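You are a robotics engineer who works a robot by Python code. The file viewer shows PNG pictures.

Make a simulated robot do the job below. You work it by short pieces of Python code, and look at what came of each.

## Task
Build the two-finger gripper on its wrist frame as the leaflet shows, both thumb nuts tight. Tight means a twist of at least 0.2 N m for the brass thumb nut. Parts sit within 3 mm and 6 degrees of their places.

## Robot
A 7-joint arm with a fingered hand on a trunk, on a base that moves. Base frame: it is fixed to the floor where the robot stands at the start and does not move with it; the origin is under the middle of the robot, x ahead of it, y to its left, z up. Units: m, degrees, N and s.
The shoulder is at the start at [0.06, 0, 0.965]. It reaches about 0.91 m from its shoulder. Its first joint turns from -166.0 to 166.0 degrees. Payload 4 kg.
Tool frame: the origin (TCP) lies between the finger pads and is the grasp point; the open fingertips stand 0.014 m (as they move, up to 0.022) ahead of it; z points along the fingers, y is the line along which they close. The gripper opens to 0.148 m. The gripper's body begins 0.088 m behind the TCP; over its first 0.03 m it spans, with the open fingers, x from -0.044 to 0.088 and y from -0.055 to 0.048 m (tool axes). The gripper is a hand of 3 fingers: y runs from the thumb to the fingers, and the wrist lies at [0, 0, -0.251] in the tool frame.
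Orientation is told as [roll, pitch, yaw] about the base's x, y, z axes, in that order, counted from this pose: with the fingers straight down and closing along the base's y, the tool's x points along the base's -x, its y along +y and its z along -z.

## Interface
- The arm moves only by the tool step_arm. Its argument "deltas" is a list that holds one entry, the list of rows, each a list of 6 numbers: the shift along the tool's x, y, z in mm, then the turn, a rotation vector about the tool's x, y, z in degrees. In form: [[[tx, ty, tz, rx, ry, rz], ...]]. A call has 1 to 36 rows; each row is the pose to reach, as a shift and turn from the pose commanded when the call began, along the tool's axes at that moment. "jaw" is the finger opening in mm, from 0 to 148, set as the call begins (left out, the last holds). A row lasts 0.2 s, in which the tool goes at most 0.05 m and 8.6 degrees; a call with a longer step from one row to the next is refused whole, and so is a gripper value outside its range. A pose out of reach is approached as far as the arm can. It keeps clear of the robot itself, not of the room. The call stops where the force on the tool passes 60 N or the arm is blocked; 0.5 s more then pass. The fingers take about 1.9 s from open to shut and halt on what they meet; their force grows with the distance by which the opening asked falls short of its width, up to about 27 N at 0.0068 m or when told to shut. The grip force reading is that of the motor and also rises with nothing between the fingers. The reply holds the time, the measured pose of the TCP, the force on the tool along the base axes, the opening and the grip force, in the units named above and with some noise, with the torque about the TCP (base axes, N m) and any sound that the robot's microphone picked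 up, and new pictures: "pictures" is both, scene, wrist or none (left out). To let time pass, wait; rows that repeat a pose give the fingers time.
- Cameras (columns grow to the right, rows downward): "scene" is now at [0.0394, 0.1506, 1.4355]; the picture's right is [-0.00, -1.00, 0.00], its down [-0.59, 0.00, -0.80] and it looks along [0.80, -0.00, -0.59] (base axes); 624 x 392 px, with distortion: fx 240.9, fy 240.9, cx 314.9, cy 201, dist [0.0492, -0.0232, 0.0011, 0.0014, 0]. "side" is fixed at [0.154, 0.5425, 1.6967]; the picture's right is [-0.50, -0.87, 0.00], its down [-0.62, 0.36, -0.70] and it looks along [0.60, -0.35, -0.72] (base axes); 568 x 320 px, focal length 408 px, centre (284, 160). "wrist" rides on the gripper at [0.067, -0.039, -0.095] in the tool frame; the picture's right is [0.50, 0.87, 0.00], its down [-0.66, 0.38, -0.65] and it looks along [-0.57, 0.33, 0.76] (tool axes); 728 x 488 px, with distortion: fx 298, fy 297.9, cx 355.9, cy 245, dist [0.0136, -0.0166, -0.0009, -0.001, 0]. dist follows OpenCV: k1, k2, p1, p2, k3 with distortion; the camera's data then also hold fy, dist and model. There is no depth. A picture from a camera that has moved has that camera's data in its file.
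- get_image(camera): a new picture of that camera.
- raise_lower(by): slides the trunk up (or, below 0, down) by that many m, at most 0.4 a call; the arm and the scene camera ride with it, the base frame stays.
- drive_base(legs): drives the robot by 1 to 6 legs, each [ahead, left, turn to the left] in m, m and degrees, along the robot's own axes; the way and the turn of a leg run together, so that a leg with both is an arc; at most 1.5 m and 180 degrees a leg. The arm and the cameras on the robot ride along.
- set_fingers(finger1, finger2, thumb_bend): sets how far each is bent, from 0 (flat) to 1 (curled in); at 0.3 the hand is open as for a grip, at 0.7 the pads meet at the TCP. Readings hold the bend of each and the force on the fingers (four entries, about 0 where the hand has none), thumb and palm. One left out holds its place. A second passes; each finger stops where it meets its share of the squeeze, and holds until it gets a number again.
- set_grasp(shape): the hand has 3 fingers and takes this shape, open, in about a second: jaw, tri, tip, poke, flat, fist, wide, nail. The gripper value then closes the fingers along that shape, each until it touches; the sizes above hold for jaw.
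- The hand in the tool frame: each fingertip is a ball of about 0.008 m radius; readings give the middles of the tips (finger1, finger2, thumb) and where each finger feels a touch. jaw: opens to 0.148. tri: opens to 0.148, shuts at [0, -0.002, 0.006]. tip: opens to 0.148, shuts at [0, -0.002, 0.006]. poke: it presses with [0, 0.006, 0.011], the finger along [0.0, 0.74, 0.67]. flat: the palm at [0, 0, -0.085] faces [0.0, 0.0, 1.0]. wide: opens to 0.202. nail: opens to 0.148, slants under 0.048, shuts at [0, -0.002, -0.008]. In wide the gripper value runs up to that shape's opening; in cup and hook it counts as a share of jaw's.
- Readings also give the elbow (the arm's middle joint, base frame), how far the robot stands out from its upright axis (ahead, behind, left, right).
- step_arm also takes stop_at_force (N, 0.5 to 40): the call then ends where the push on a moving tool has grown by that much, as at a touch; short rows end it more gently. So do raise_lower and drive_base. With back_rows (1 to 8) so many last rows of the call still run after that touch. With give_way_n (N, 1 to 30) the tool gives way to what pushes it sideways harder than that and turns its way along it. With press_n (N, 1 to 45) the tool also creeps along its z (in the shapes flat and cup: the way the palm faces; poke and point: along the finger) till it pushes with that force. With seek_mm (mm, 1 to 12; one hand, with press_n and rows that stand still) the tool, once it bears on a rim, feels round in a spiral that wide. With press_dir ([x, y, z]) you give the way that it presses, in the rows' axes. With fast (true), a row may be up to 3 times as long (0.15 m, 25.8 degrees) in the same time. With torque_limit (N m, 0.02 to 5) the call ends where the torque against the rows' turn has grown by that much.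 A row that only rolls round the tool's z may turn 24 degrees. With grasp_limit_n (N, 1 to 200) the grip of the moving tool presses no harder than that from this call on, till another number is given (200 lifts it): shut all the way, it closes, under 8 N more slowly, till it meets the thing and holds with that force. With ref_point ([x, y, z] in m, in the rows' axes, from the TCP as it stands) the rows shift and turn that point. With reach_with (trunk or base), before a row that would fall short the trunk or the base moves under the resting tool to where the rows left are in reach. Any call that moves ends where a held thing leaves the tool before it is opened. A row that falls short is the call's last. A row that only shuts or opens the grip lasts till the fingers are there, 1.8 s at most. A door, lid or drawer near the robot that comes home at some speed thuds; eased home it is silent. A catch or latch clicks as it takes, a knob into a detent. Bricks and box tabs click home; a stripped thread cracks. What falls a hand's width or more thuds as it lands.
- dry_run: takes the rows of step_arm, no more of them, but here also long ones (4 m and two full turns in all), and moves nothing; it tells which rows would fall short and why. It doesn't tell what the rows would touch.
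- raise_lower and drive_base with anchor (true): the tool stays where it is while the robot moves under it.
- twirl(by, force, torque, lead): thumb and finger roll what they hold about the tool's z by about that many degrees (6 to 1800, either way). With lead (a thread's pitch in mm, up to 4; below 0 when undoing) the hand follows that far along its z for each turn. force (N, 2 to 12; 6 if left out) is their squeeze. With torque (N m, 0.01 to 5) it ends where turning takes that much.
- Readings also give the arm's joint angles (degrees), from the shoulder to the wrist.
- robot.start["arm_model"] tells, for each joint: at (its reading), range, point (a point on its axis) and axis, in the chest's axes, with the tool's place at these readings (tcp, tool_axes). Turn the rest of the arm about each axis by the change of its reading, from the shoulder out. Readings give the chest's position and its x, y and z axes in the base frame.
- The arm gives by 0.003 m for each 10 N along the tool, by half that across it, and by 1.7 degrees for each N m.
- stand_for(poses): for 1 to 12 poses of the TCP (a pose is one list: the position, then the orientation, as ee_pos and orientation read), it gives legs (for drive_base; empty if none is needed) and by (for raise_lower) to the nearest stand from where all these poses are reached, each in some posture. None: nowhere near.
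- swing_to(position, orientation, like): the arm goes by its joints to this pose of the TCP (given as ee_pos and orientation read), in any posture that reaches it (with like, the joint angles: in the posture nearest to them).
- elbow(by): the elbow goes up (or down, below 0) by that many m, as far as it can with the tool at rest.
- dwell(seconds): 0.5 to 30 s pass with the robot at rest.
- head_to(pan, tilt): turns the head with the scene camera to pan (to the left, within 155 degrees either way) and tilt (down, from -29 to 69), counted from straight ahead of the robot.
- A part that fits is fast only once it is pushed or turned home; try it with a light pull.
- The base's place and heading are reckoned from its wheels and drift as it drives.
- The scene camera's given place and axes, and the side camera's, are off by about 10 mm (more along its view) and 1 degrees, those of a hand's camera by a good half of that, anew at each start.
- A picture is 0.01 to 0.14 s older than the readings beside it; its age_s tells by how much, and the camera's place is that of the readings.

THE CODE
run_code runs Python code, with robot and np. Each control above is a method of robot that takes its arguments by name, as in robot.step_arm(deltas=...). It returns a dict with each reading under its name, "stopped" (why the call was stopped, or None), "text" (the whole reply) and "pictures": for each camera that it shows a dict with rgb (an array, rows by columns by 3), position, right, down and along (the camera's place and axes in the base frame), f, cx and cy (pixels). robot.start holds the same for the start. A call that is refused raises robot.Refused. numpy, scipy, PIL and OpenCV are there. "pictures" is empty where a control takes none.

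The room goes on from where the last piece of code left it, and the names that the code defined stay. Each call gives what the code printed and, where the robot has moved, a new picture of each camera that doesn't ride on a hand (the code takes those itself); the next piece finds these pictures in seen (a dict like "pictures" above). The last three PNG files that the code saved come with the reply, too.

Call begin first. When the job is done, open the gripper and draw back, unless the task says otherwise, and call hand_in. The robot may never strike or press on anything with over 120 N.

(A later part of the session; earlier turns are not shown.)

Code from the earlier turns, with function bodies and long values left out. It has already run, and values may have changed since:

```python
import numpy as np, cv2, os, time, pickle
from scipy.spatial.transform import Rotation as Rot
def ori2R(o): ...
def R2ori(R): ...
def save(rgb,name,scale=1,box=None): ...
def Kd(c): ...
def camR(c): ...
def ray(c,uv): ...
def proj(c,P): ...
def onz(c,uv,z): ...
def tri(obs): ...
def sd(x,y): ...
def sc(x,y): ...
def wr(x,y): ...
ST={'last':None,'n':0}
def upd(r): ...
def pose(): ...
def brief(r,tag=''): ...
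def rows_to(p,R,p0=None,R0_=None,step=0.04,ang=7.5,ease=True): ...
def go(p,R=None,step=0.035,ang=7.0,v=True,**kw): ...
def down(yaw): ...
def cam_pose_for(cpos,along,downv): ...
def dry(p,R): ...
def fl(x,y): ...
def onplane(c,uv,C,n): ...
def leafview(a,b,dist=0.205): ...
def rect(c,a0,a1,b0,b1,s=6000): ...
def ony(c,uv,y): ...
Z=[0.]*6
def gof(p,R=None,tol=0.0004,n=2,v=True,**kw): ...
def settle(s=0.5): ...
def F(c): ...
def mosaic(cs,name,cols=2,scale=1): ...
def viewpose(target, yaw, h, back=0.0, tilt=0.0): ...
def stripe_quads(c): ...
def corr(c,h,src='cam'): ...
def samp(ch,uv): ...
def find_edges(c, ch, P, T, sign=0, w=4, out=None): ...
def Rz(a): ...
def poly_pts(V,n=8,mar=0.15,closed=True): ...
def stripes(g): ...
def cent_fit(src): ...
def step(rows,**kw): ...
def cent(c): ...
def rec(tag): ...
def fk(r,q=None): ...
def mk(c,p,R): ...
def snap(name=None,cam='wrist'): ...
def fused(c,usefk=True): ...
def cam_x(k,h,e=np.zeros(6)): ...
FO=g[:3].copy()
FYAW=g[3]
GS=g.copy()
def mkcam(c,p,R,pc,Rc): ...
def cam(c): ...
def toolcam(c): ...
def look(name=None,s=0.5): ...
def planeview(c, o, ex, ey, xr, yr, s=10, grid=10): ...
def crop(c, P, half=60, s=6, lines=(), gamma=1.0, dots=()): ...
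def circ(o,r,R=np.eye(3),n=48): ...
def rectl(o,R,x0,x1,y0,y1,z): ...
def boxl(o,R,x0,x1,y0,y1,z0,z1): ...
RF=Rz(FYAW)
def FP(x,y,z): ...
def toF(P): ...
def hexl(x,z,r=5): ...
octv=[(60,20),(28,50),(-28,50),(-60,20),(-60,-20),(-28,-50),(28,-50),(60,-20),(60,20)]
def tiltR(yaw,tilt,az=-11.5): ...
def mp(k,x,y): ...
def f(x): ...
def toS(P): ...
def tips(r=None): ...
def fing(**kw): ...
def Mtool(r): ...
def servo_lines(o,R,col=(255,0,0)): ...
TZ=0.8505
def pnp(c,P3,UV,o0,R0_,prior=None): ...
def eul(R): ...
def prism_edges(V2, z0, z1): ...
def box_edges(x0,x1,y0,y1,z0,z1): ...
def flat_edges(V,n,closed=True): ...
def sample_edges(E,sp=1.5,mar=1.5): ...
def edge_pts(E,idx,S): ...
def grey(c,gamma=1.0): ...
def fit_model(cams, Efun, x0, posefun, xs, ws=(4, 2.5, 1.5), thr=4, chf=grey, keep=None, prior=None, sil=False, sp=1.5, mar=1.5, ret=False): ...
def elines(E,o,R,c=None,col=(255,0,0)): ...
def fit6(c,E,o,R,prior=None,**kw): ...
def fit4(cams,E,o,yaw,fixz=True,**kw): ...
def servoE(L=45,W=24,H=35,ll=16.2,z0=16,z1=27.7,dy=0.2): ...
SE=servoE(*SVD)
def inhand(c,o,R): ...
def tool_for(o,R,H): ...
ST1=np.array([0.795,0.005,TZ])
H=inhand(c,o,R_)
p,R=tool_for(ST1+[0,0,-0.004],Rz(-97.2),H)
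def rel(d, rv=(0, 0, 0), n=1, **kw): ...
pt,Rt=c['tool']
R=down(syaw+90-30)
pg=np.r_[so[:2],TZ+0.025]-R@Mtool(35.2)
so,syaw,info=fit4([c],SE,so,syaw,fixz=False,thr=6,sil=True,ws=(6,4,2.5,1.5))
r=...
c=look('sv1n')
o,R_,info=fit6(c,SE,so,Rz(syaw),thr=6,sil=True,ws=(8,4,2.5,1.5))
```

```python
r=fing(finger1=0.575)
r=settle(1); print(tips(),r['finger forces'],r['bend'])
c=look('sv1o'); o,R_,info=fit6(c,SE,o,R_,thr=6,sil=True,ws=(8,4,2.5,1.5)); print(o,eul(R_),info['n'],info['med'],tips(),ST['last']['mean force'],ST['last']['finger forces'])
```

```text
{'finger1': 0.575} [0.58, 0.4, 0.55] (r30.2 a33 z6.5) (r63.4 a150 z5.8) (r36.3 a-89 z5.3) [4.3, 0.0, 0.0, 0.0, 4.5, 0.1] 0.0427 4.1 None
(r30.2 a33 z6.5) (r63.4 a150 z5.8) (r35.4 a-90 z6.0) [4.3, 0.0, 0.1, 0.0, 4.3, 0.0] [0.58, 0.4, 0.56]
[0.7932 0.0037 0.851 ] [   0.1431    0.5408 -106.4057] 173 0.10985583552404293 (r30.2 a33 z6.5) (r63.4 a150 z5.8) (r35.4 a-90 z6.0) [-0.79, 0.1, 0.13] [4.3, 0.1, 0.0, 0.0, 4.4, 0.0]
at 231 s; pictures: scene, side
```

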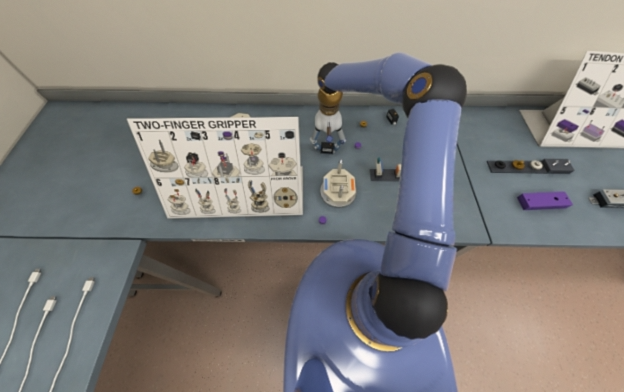

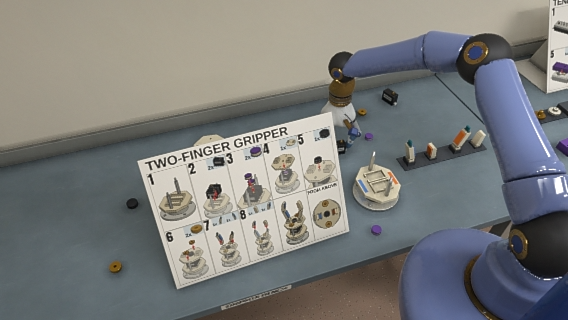

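```python
def fitS(name,o,R,**kw):
    c=look(name); o,R,info=fit6(c,SE,o,R,thr=6,sil=True,ws=(8,4,2.5,1.5),**kw)
    print(name,o,eul(R).round(1),info['n'],round(info['med'],3),tips(),ST['last']['mean force'],ST['last']['finger forces']); return c,o,R
def fitH(name,H,E=None,ws=(6,4,2.5,1.5),**kw):
    c=look(name); pt,Rt=c['tool']
    o,R,info=fit6(c,SE if E is None else E,pt+Rt@H[0],Rt@H[1],thr=6,sil=True,ws=ws,**kw); H=inhand(c,o,R)
    print(name,'F',toF(o).round(1),eul(RF.T@R).round(1),'H',(H[0]*1000).round(1),info['n'],round(info['med'],3),tips(),ST['last']['mean force'],ST['last']['finger forces']); return c,o,R,H
r=fing(thumb_bend=0.575)
c,o,R_=fitS('sv1p',o,R_); H=inhand(c,o,R_)
rel([0,0,10],n=2)
c,o,R_,H=fitH('sv1q',H)
settle(3)
c,o,R_,H=fitH('sv1q',H)
save(crop(c,o+[0,0,0.02],(160,120),4,elines(SE,o,R_,c),0.7)[0],'a.png')
```

```text
{'thumb_bend': 0.575} [0.54, 0.4, 0.58] (r38.2 a26 z6.4) (r63.4 a150 z5.8) (r29.4 a-89 z6.0) [5.6, 0.0, 0.0, 0.0, 5.4, 0.0] 0.0425 5.8 None
sv1p [0.8009 0.0015 0.8365] [  -0.2   -0.2 -107.7] 105 0.446 (r36.3 a29 z6.0) (r63.4 a150 z5.8) (r29.7 a-89 z5.5) [0.15, 0.31, 0.44] [5.7, 0.0, 0.0, 0.0, 5.7, 0.0]
sv1q F [181.8  34.9 -51.4] [ -1.2  -0.4 -96.8] H [ 5.1 -5.3 44.6] 105 0.401 (r36.3 a29 z6.0) (r63.4 a150 z5.8) (r29.7 a-89 z5.5) [-0.09, -0.02, -0.59] [5.7, 0.0, 0.1, 0.1, 5.6, 0.1]
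sv1q F [182.   34.8 -51. ] [ -1.5  -0.3 -96.9] H [ 5.1 -5.3 44.8] 106 0.351 (r36.3 a29 z6.0) (r63.4 a150 z5.8) (r29.7 a-89 z5.5) [-0.09, 0.01, -0.47] [5.7, 0.0, 0.0, 0.0, 5.8, 0.0]
at 237 s; pictures: scene, side, a.png
```

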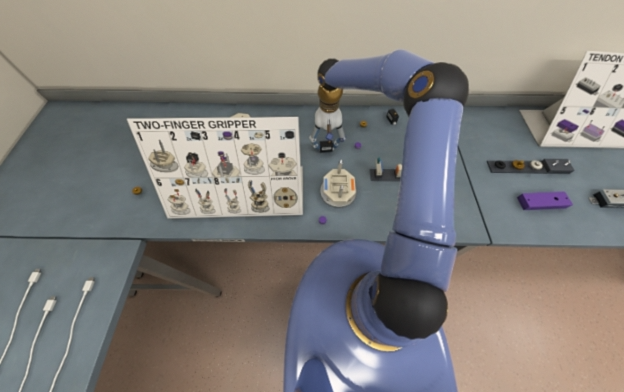

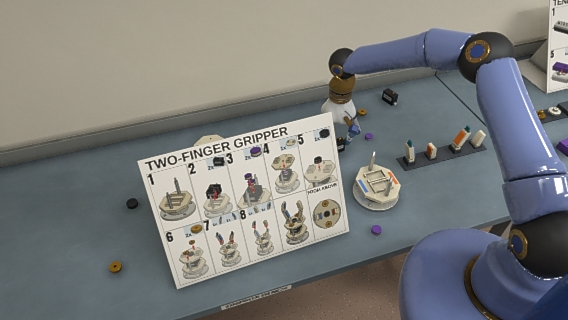

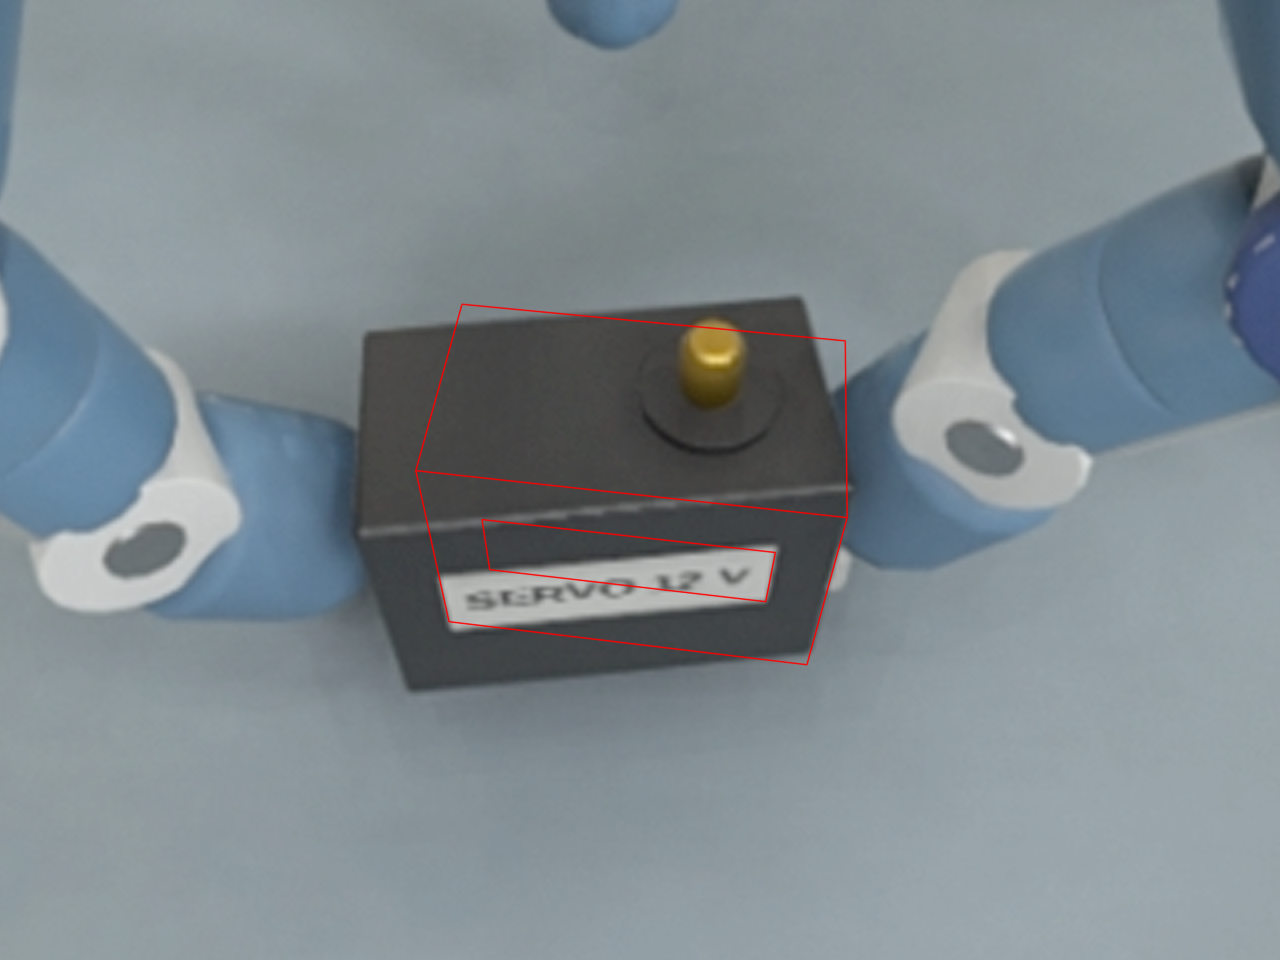

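```python
lib9=r'''
def score6(c,E,o,R,sil=True,keep=None,chf=grey,thr=6):
    idx,S=sample_edges(E);P,T=edge_pts(E,idx,S);N1=np.array([e[2] for e in E])[idx];N2=np.array([e[3] for e in E])[idx]
    Pw=P@R.T+o;V=c['position']-Pw;V/=np.linalg.norm(V,axis=1)[:,None];d1=np.sum(V*(N1@R.T),1);d2=np.sum(V*(N2@R.T),1)
    vis=np.maximum(d1,d2)>0.15
    if sil: vis&=(np.minimum(d1,d2)<0)|(np.abs(d1-d2)<1e-9)
    if keep is not None: vis&=keep(P*1000,0)
    uv,nn,b=find_edges(c,chf(c),Pw[vis],T[vis]@R.T,0,1.5);e=np.sum((proj(c,Pw[vis])-uv)*nn,1)
    return float(np.mean((np.abs(e)<0.6)*(b>thr)))
def fit6m(c,E,o,R,n=25,dp=0.003,dy=6,good=0.8,sil=True,thr=6,**kw):
    rng=np.random.default_rng(1);best=None
    for i in range(n):
        o0=o+(rng.normal(size=3)*dp*[1,1,0.2] if i else 0);R0_=Rz(rng.normal()*dy if i else 0)@R
        try: o1,R1,info=fit6(c,E,o0,R0_,thr=thr,sil=sil,ws=(6,4,2.5,1.5),prior=lambda x:np.r_[(x[:3]-o)/0.004,x[3:]/0.1],**kw)
        except Exception as e: continue
        sc=score6(c,E,o1,R1,sil,kw.get('keep'),kw.get('chf',grey),thr)
        if best is None or sc>best[0]: best=(sc,o1,R1)
        if sc>good: break
    o1,R1,info=fit6(c,E,best[1],best[2],thr=thr,sil=sil,ws=(1.5,),**kw);info['score']=best[0]
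    return o1,R1,info
def fitH(name,H,E=None,new=True,**kw):
    c=look(name) if new else cam(name); pt,Rt=c['tool']
    o,R,info=fit6m(c,SE if E is None else E,pt+Rt@H[0],Rt@H[1],**kw); H=inhand(c,o,R)
    print(name,'F',toF(o).round(1),eul(RF.T@R).round(1),'H',(H[0]*1000).round(1),'sc',round(info['score'],2),round(info['med'],3),tips(),ST['last'].get('mean force'),ST['last']['finger forces']); return c,o,R,H
'''
open('lib9.py','w').write(lib9); exec(lib9)
c=cam('sv1n'); o,R_,info=fit6m(c,SE,np.array([0.7918,0.0068,0.8509]),Rz(-98.85)); H=inhand(c,o,R_); print(info['score'],H[0])
c,o,R_,H=fitH('sv1q',H,new=False)
save(crop(c,o+[0,0,0.02],(160,120),4,elines(SE,o,R_,c),0.7)[0],'a.png')
```

```text
0.8351648351648352 [ 0.015  -0.0069  0.0306]
sv1q F [172.5  39.2 -37. ] [ -0.3  -0.5 -84.1] H [15.6 -6.1 30.7] sc 0.9 0.127 (r36.3 a29 z6.0) (r63.4 a150 z5.8) (r29.7 a-89 z5.5) [-0.09, 0.01, -0.47] [5.7, 0.0, 0.0, 0.0, 5.8, 0.0]
at 237 s; pictures: a.png
```

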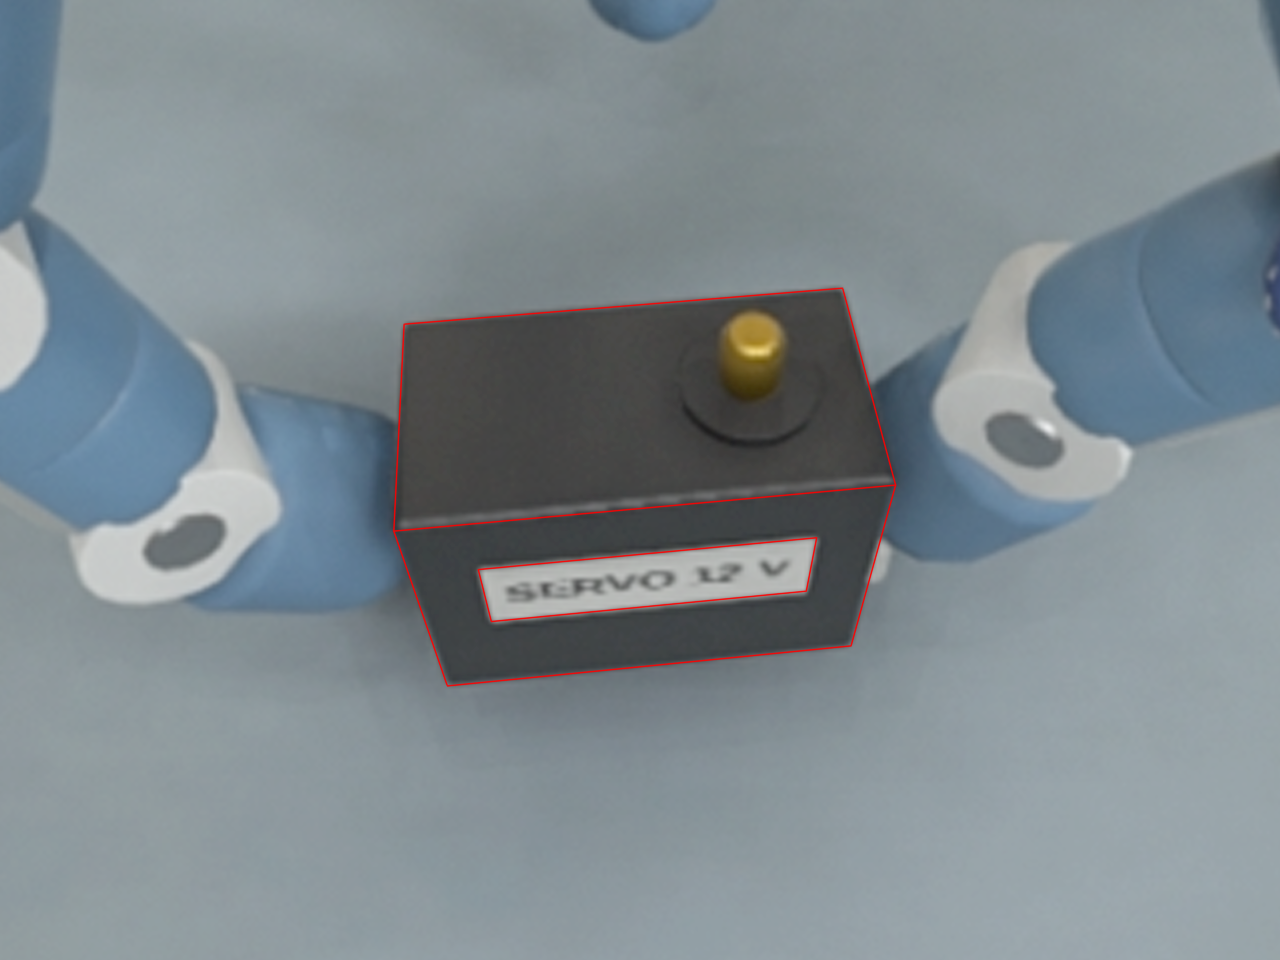

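```python
tc=toolcam('sv1q')
er=np.array([np.cos(np.radians(30)),np.sin(np.radians(30)),0]); en=np.array([0.5,-0.866,0])
def fj(uv,off):
    P=onplane(tc,uv,en*off,en); return np.array([P@er,P[2]])*1000
def fl1(x,y): return (727-x,487-y)
for nm,a,b in [('open .3',fl(265,531),fl(311,694)),('jaw110',fl1(121,264),fl1(185,335)),('jaw20',fl1(233,254),fl1(307,290)),('nail20',fl1(195,261),fl1(296,285))]:
    print(nm,[(fj(a,o1).round(1),fj(b,o2).round(1)) for o1,o2 in [(0.011,0.009)]])
print('ring',fj(fl(345,90),0.011))
```

```text
open .3 [(array([ 66.4, -48.8]), array([ 78.2, -15.8]))]
jaw110 [(array([ 67.8, -50.2]), array([ 70.6, -15. ]))]
jaw20 [(array([ 48.1, -41. ]), array([33. , -9.2]))]
nail20 [(array([ 56.1, -43.5]), array([ 36. , -14.7]))]
ring [ 41.5429 -85.7242]
at 237 s; pictures: none, as the robot has not moved
```

```python
fing(finger2=0.32)
c,o,R_,H=fitH('sv1r',H)
p,R=pose(); go(p+[0,0,0.125],R,step=0.02)
def FRz(a): return Rz(FYAW+a)
p,R=tool_for(FP(-17,0,85),FRz(-90),H); go(p,R,step=0.02)
p,R=tool_for(FP(-17,0,35),FRz(-90),H); gof(p,R,step=0.015)
c,o,R_,H=fitH('sv1s',H)
def frameE():
    E=[]
    for s in(1,-1): E+=flat_edges([(-GS[6]*1e3,s*GS[4]*1e3,0),(GS[6]*1e3,s*GS[4]*1e3,0),(GS[6]*1e3,s*GS[5]*1e3,0),(-GS[6]*1e3,s*GS[5]*1e3,0)],(0,0,1))
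    return E
def frame_lines():
    L=[]
    for x in(-45,45): L+=[hexl(x,0),hexl(x,54),circ(FP(x,0,68),0.0025)]
    for x in(-17,17): L+=[rectl(FO,RF,x-12.5,x+12.5,-23.5,23.5,7)]
    L.append(np.array([FP(x,y,0) for x,y in octv]))
    return [(l,(0,255,0)) for l in L]
save(crop(c,o,(170,140),4,elines(SE,o,R_,c)+frame_lines(),0.8)[0],'a.png')
```

```text
{'finger2': 0.32} [0.57, 0.32, 0.57] (r31.5 a29 z5.9) (r78.8 a150 z5.7) (r34.8 a-91 z7.2) [5.5, 0.0, 0.0, 0.0, 5.4, 0.0] 0.0429 5.4 None
sv1r F [174.4  39.2 -37.2] [  0.1  -1.8 -88.4] H [13.5 -5.2 30.6] sc 0.95 0.12 (r34.5 a32 z7.6) (r78.8 a150 z5.7) (r29.9 a-91 z5.2) [0.05, 0.1, -0.55] [8.6, 0.0, 0.0, 0.1, 8.5, 0.0]
go time_s=240.4 ee_pos=[0.8087, 0.0037, 1.0166] orientation=[0.1, -0.2, -40.8] ft_force=[0.3, -0.1, -1.0] moment=[0.02, -0.01, 0.0] grip_width=0.0416 grip_force=8.5 stopped=None
go time_s=242.8 ee_pos=[0.6127, 0.0002, 1.016] orientation=[0.9, 0.8, -42.0] ft_force=[-1.1, -0.1, -0.9] moment=[0.01, 0.01, -0.01] grip_width=0.0416 grip_force=8.5 stopped=None
gof time_s=245.1 ee_pos=[0.6127, 0.0006, 0.9629] orientation=[1.5, 0.9, -42.4] ft_force=[-0.1, -0.6, -0.8] moment=[0.0, -0.01, 0.0] grip_width=0.0416 grip_force=8.0 stopped=None
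sv1s F [-16.4  -0.2  35.8] [ -0.2  -0.6 -89.4] H [13.5 -5.1 30.4] sc 0.93 0.114 (r35.9 a31 z6.9) (r78.8 a150 z5.7) (r29.1 a-90 z5.2) [0.14, -0.04, -0.56] [8.5, 0.1, 0.1, 0.0, 8.6, 0.1]
at 246 s; pictures: scene, side, a.png
```

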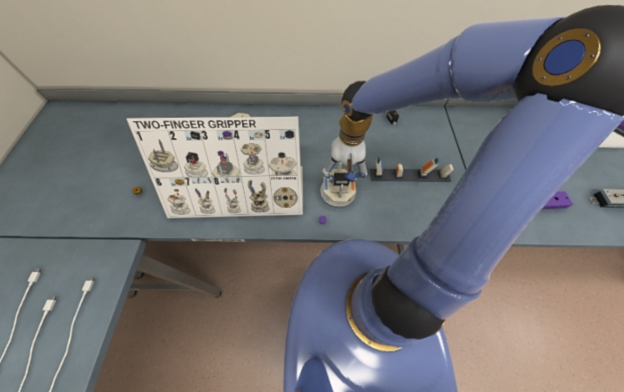

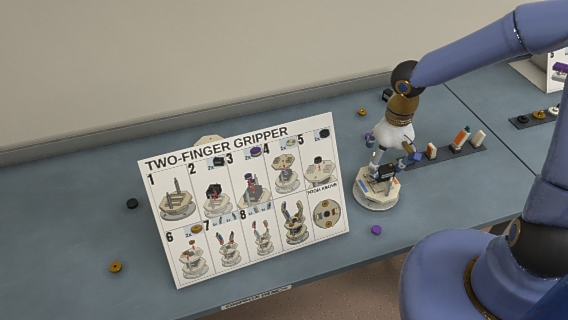

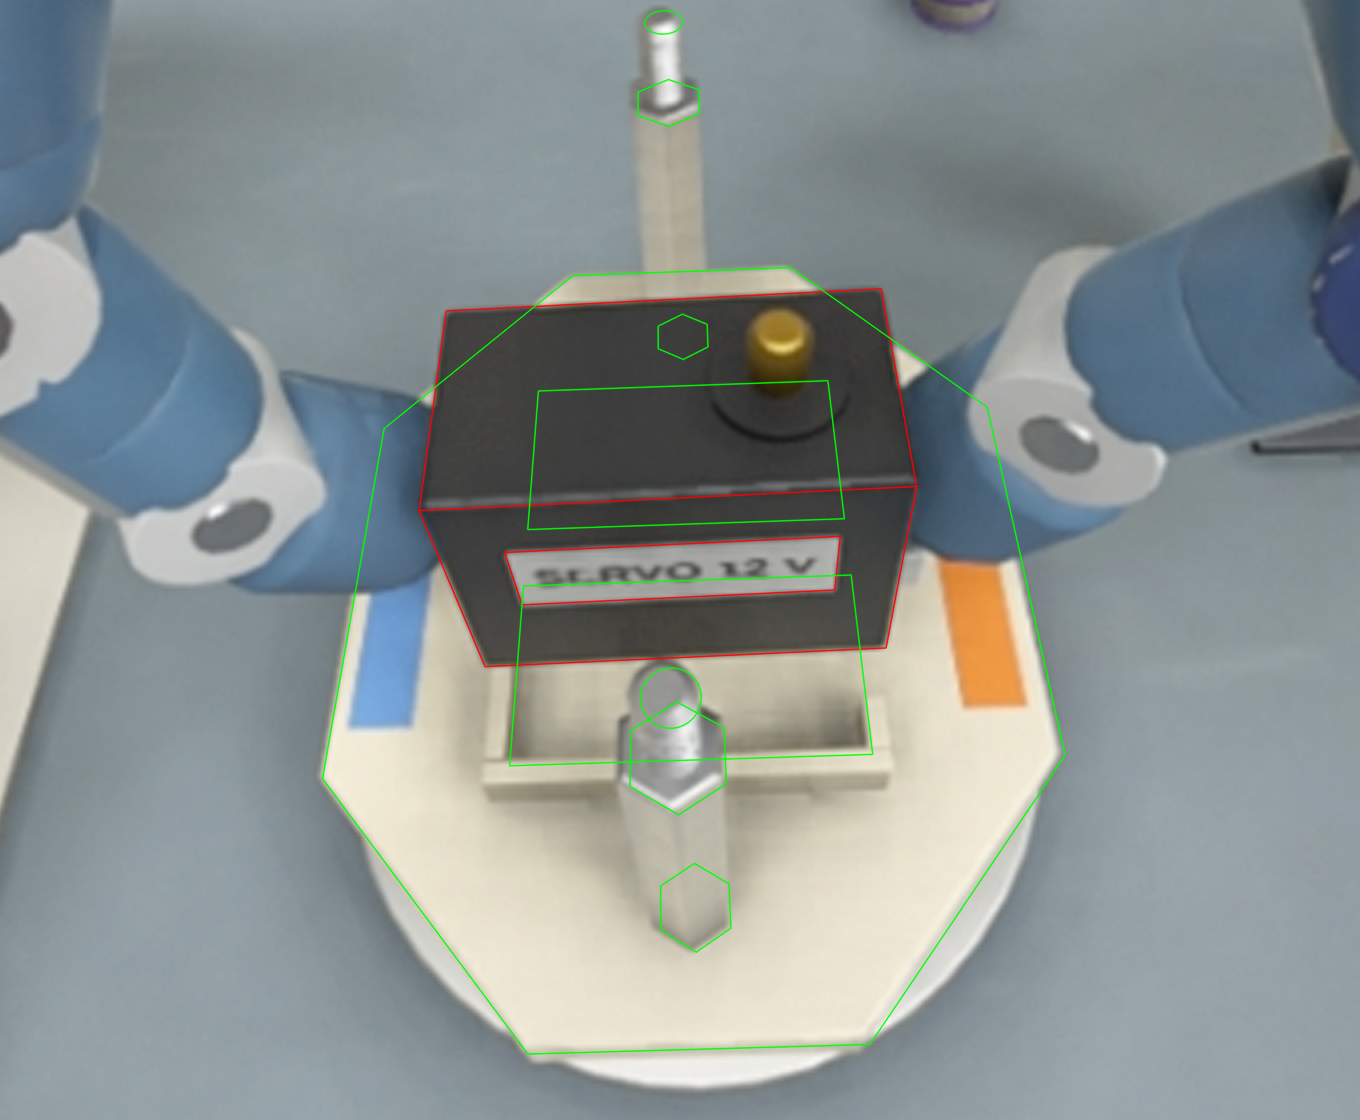

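```python
FE=frameE()+prism_edges(octv[:-1],-8,0)
def fixcam(c,E=None,v=True,keep=None,sig=0.0007):
    E=FE if E is None else E
    x,info=fit_model([c],lambda x:E,np.zeros(3),lambda x,j:(FO+x,RF),[.001]*3,ws=(2.5,1.5),thr=10,sil=True,prior=lambda x:x/sig*0.7,keep=keep)
    d=dict(c); d['position']=c['position']-x; d['tool']=(c['tool'][0]-x,c['tool'][1])
    if v: print('  fixcam',(-x*1000).round(2),info['n'],round(info['med'],3))
    return d
def fitHF(name,H,E=None,FE_=None,**kw):
    c=fixcam(look(name),FE_); pt,Rt=c['tool']
    o,R,info=fit6m(c,SE if E is None else E,pt+Rt@H[0],Rt@H[1],**kw); H=inhand(c,o,R)
    print(name,'F',toF(o).round(1),eul(RF.T@R).round(1),'H',(H[0]*1000).round(1),'sc',round(info['score'],2),round(info['med'],3),tips(),ST['last'].get('mean force'),ST['last']['finger forces']); return c,o,R,H
def move_part(c,o,R,o2,R2,n=1,**kw):
    # relative move that takes the part from (o,R) to (o2,R2)
    pt,Rt=c['tool']; H=inhand(c,o,R); p2,Rt2=tool_for(o2,R2,H)
    d=Rt.T@(p2-pt)*1000; rv=Rot.from_matrix(Rt.T@Rt2).as_rotvec(degrees=True)
    n=int(max(n,np.ceil(np.linalg.norm(d)/15),np.ceil(np.linalg.norm(rv)/5)))
    return step([np.r_[d,rv]*i/n for i in range(1,n+1)],**kw)
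c,o,R_,H=fitHF('sv1t',H)
move_part(c,o,R_,FP(-17,0,11),FRz(-90),n=4)
c,o,R_,H=fitHF('sv1u',H)
save(crop(c,o,(170,140),4,elines(SE,o,R_,c)+frame_lines(),0.8)[0],'a.png')
```

```text
fixcam [-0.63 -0.43  0.48] 180 0.288
sv1t F [-16.9  -0.8  36.3] [ -0.2  -0.6 -89.4] H [13.5 -5.1 30.4] sc 0.94 0.116 (r35.9 a31 z6.9) (r78.8 a150 z5.7) (r29.1 a-90 z5.2) [-0.29, -0.34, -0.13] [8.6, 0.0, 0.1, 0.0, 8.5, 0.1]
  fixcam [-0.58  0.15  0.49] 210 0.153
sv1u F [-15.9   0.1  11.3] [  0.1  -0.4 -90.1] H [13.5 -5.2 30.4] sc 0.81 0.143 (r35.9 a31 z6.9) (r78.8 a150 z5.7) (r29.1 a-90 z5.2) [-0.4, -0.25, -0.5] [8.6, 0.0, 0.1, 0.0, 8.5, 0.0]
at 248 s; pictures: scene, side, a.png
```

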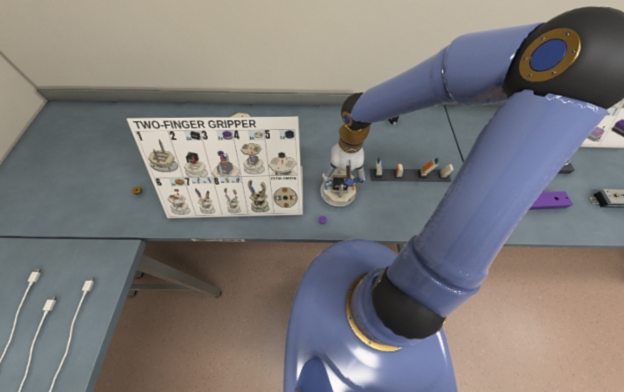

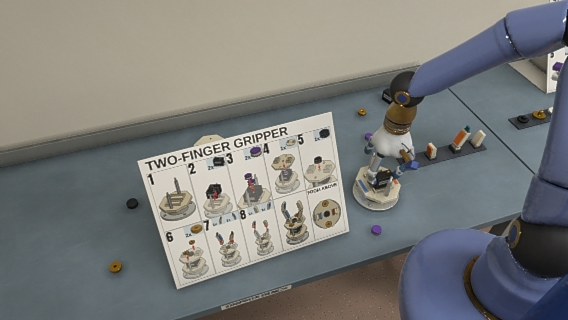

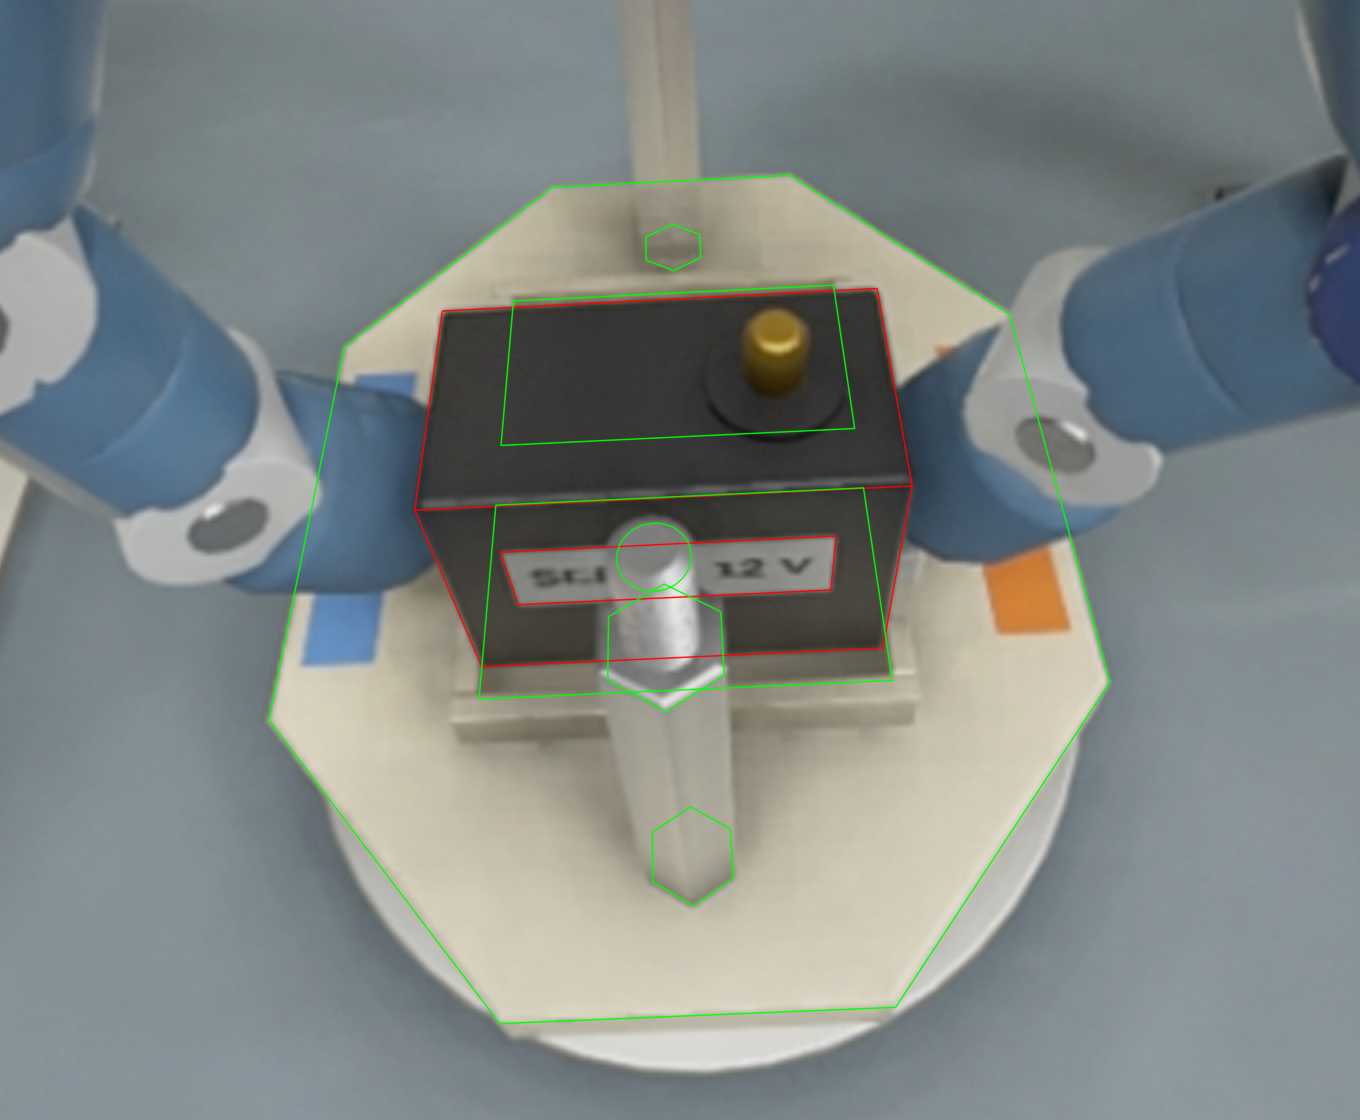

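```python
move_part(c,o,R_,FP(-17,0,8.5),FRz(-90),n=2)
c,o,R_,H=fitHF('sv1v',H)
e=toF(o)-[-17,0,0]
if np.abs(e[:2]).max()<0.8:
    r=move_part(c,o,R_,FP(-17,0,-2),FRz(-90),n=6,stop_at_force=3); brief(r)
    c,o,R_,H=fitHF('sv1w',H)
save(crop(c,o,(170,140),4,elines(SE,o,R_,c),0.8)[0],'a.png')
```

```text
fixcam [-0.43 -0.05  0.36] 216 0.157
sv1v F [-15.6   0.1   9.6] [  3.5  -0.7 -90.2] H [12.2 -4.7 29.8] sc 0.76 0.162 (r35.9 a31 z6.9) (r78.8 a150 z5.7) (r29.1 a-90 z5.2) [-0.53, -0.03, 1.18] [8.5, 0.0, 0.0, 0.0, 8.9, 0.1]
at 249 s; pictures: scene, side, a.png
```

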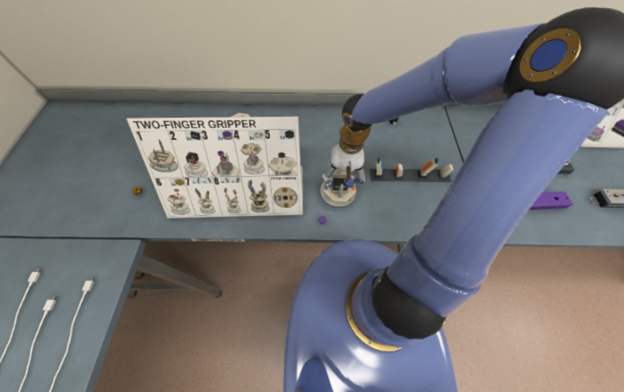

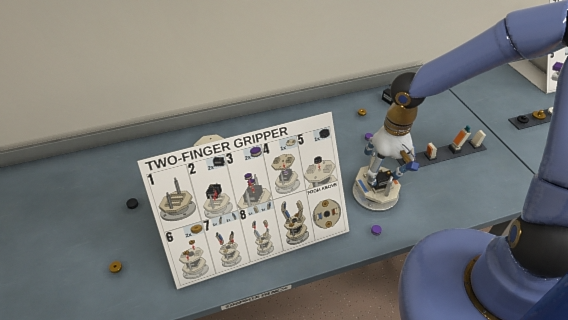

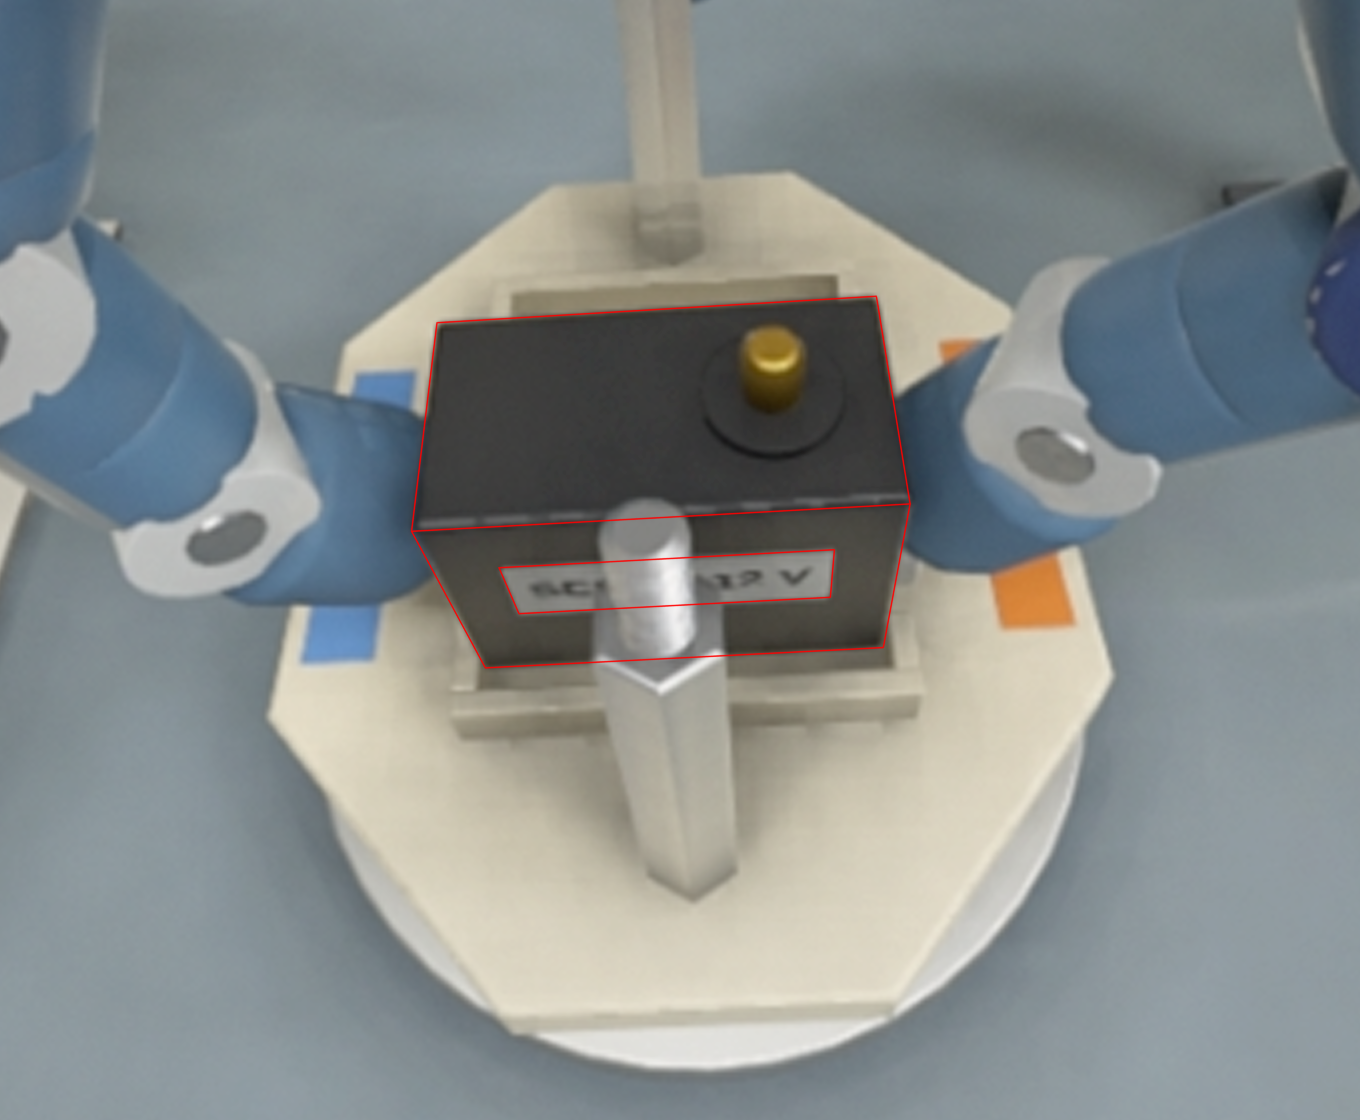

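```python
rel([0,0,4],n=2)
c,o,R_,H=fitHF('sv1x',H)
move_part(c,o,R_,FP(-17.5,0,12),FRz(-90),n=3)
c,o,R_,H=fitHF('sv1y',H)
save(crop(c,o,(120,90),6,elines(SE,o,R_,c)+frame_lines(),0.8)[0],'a.png')
```

```text
fixcam [-0.28 -0.13  0.08] 216 0.148
sv1x F [-16.6  -0.3  12.2] [  0.4   0.1 -89.7] H [13.4 -5.  30.3] sc 0.8 0.17 (r35.9 a31 z6.9) (r78.8 a150 z5.7) (r29.1 a-90 z5.2) [0.33, -0.28, -0.76] [8.6, 0.0, 0.0, 0.1, 8.6, 0.0]
  fixcam [-0.31 -0.39  0.64] 214 0.147
sv1y F [-17.    0.6  12.1] [ -0.1  -0.3 -90. ] H [13.4 -5.1 30.2] sc 0.79 0.143 (r35.9 a31 z6.9) (r78.8 a150 z5.7) (r29.1 a-90 z5.2) [-0.09, -0.1, -0.52] [8.6, 0.1, 0.0, 0.1, 8.6, 0.0]
at 251 s; pictures: scene, side, a.png
```

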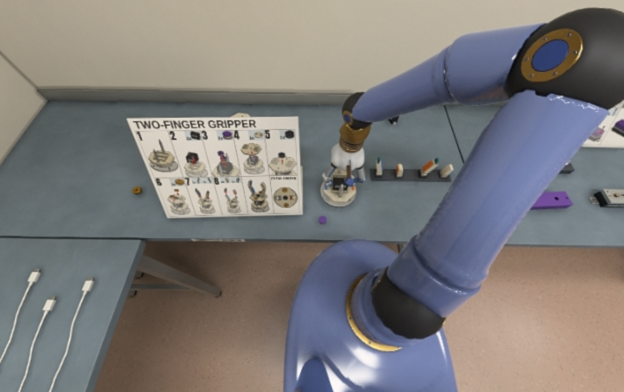

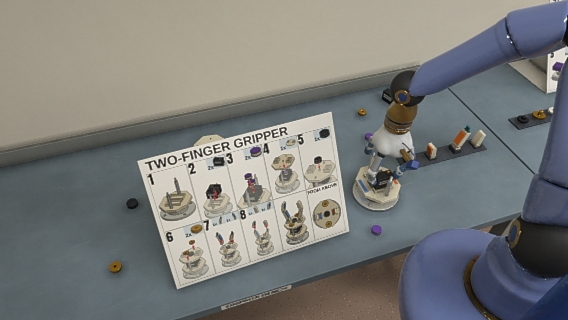

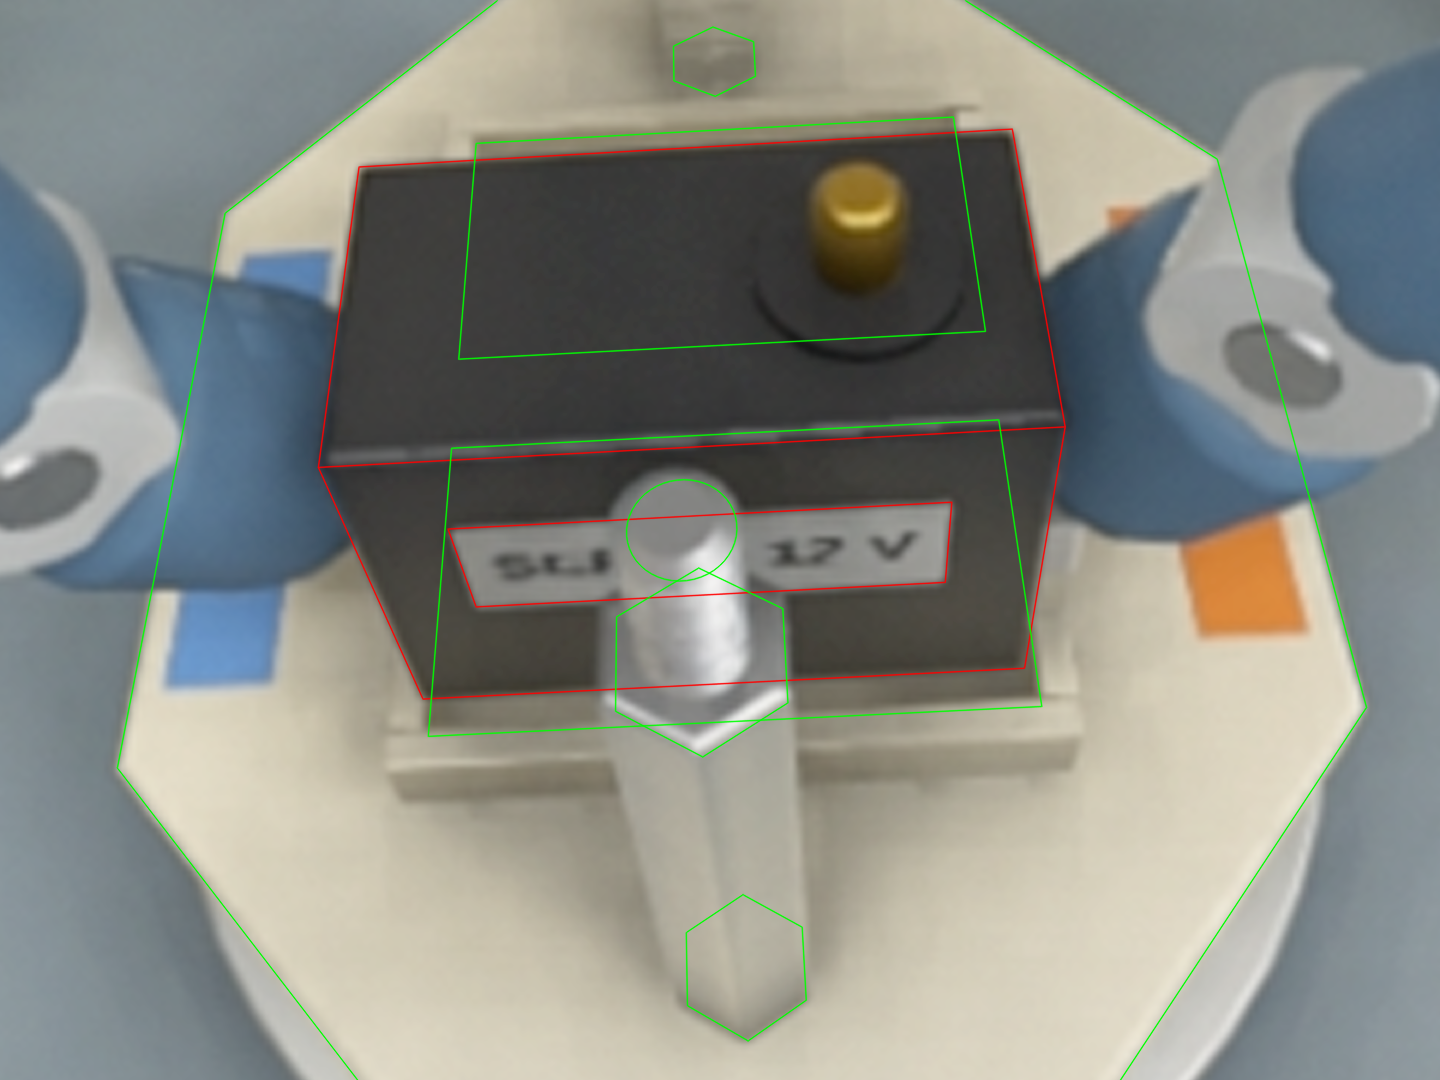

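```python
r=move_part(c,o,R_,FP(-17.7,0,8),FRz(-90),n=3,stop_at_force=3); brief(r)
c,o,R_,H=fitHF('sv1z',H)
if ST['last']['mean force'][2]<0.5:
    r=rel([0,0,-10],n=6,stop_at_force=3); brief(r)
    c,o,R_,H=fitHF('sv1z2',H,keep=lambda P,j:P[:,2]>9)
save(crop(c,o,(120,90),6,elines(SE,o,R_,c),0.8)[0],'a.png')
```

```text
time_s=252.1 ee_pos=[0.6118, -0.0004, 0.935] orientation=[2.2, 1.5, -42.9] ft_force=[1.0, 1.3, -0.4] moment=[0.02, 0.01, 0.01] grip_width=0.0419 grip_force=8.7 stopped=None
  fixcam [-1.29 -0.6   0.39] 223 0.201
sv1z F [-17.6  -0.5   8.2] [  1.6   0.1 -90.3] H [12.8 -4.5 30.2] sc 0.73 0.207 (r36.2 a33 z7.3) (r78.8 a150 z5.7) (r29.1 a-90 z5.2) [0.47, 0.57, 0.01] [8.5, 0.0, 0.1, 0.0, 8.0, 0.0]
 time_s=254.3 ee_pos=[0.6116, 0.0012, 0.93] orientation=[2.2, 1.5, -42.9] ft_force=[0.2, 0.6, -0.7] moment=[-0.04, -0.01, -0.01] grip_width=0.0419 grip_force=9.0 stopped=stopped in row 6: the force on the tool changed by as much as was asked; the commanded pose now lies on the row's line, as far along as the tool got
  fixcam [-1.16 -0.72  0.33] 220 0.177
sv1z2 F [-17.6  -0.6   2.3] [  1.3  -0.7 -90.5] H [12.7 -4.4 30. ] sc 0.78 0.151 (r35.4 a34 z8.0) (r78.8 a150 z5.7) (r29.1 a-90 z5.2) [0.45, 0.17, -0.29] [8.5, 0.0, 0.0, 0.0, 8.4, 0.0]
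at 255 s; pictures: scene, side, a.png
```

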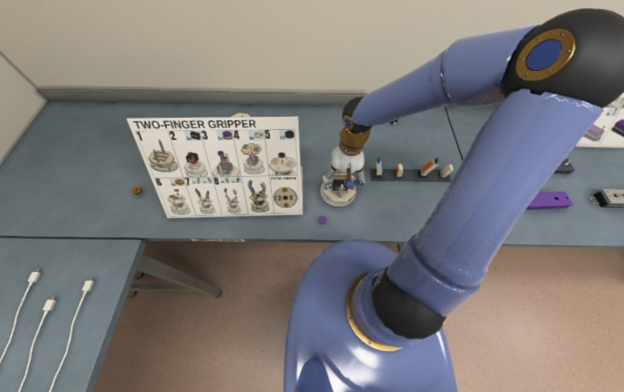

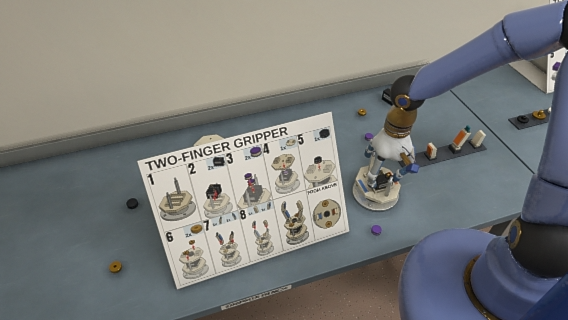

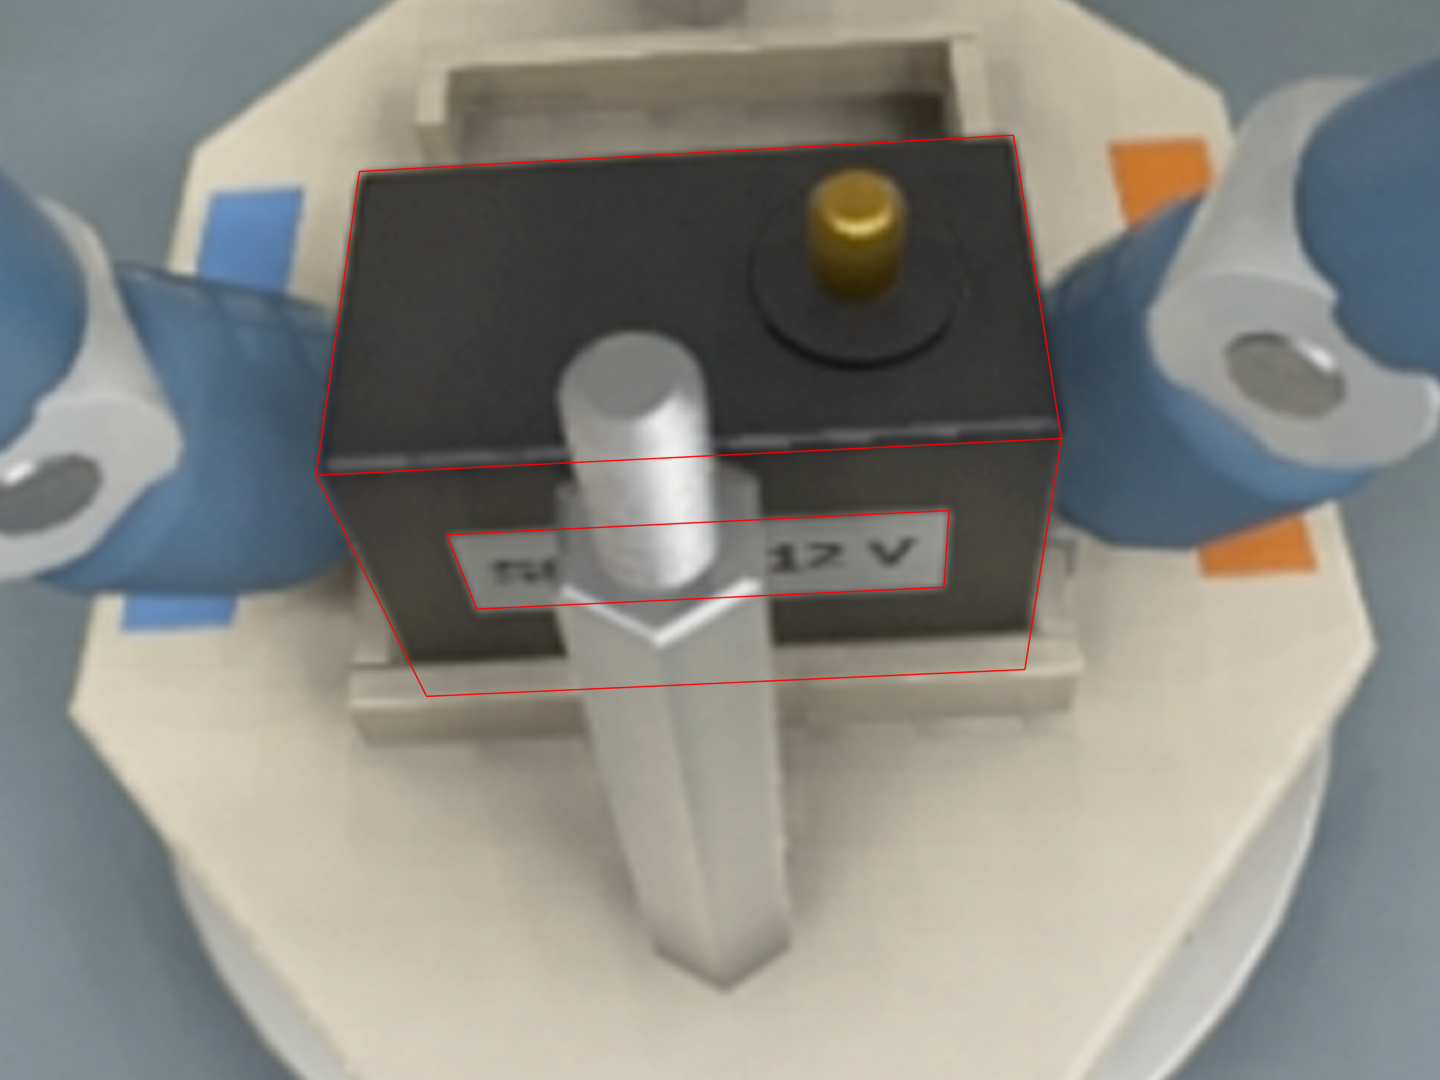

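```python
r=step([Z]*6,press_n=6); print(r['text'])
c,o,R_,H=fitHF('sv1z3',H,keep=lambda P,j:P[:,2]>9)
```

```text
time_s: 256.2
ee_pos: [0.61, -0.0005, 0.9276]
orientation: [2.2, 1.6, -43.0]
ft_force: [-0.7, -0.7, 5.8]
mean force: [-0.14, -0.09, 4.42]
moment: [0.01, 0.09, -0.02]
grip_width: 0.0418
grip_force: 9.3
shape: fingers
bend: [0.55, 0.32, 0.58]
finger forces: [9.0, 0.0, 0.0, 0.1, 9.2, 0.1]
fingertips: [[0.0294, 0.0197, 0.008], [-0.0682, 0.0395, 0.0057], [0.0003, -0.0281, 0.0039]]
touch: [[0.0263, 0.0143, 0.0061], -, [0.003, -0.0236, 0.0052]]
joint angles: [34.9, 31.1, 51.6, 125.1, -34.8, 39.4, -17.8]
elbow: [0.4014, -0.1158, 1.4039]
joints allow a turn about the tool's z of: [280.0, -180.0]
trunk travel left (down, up): [-0.562, 0.028]
robot x, y, heading: [0.1859, 0.0152, -11.3]
stands out: [0.51, 0.35, 0.329, 0.283]
chest position: [0.1868, 0.0148, 1.1275]
chest axes: [[0.981, -0.1938, 0.0003], [0.1938, 0.981, 0.0], [-0.0003, 0.0, 1.0]]
head pan, tilt: [0.0, 62.0]
  fixcam [-0.46 -0.33  0.69] 227 0.169
sv1z3 F [-17.5  -0.5   2.1] [  0.9  -0.6 -90.5] H [12.9 -4.4 29.1] sc 0.77 0.162 (r35.4 a34 z8.0) (r78.8 a150 z5.7) (r28.1 a-89 z3.9) [-0.39, 0.05, 6.14] [8.9, 0.0, 0.1, 0.0, 9.1, 0.1]
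at 257 s; pictures: scene, side
```

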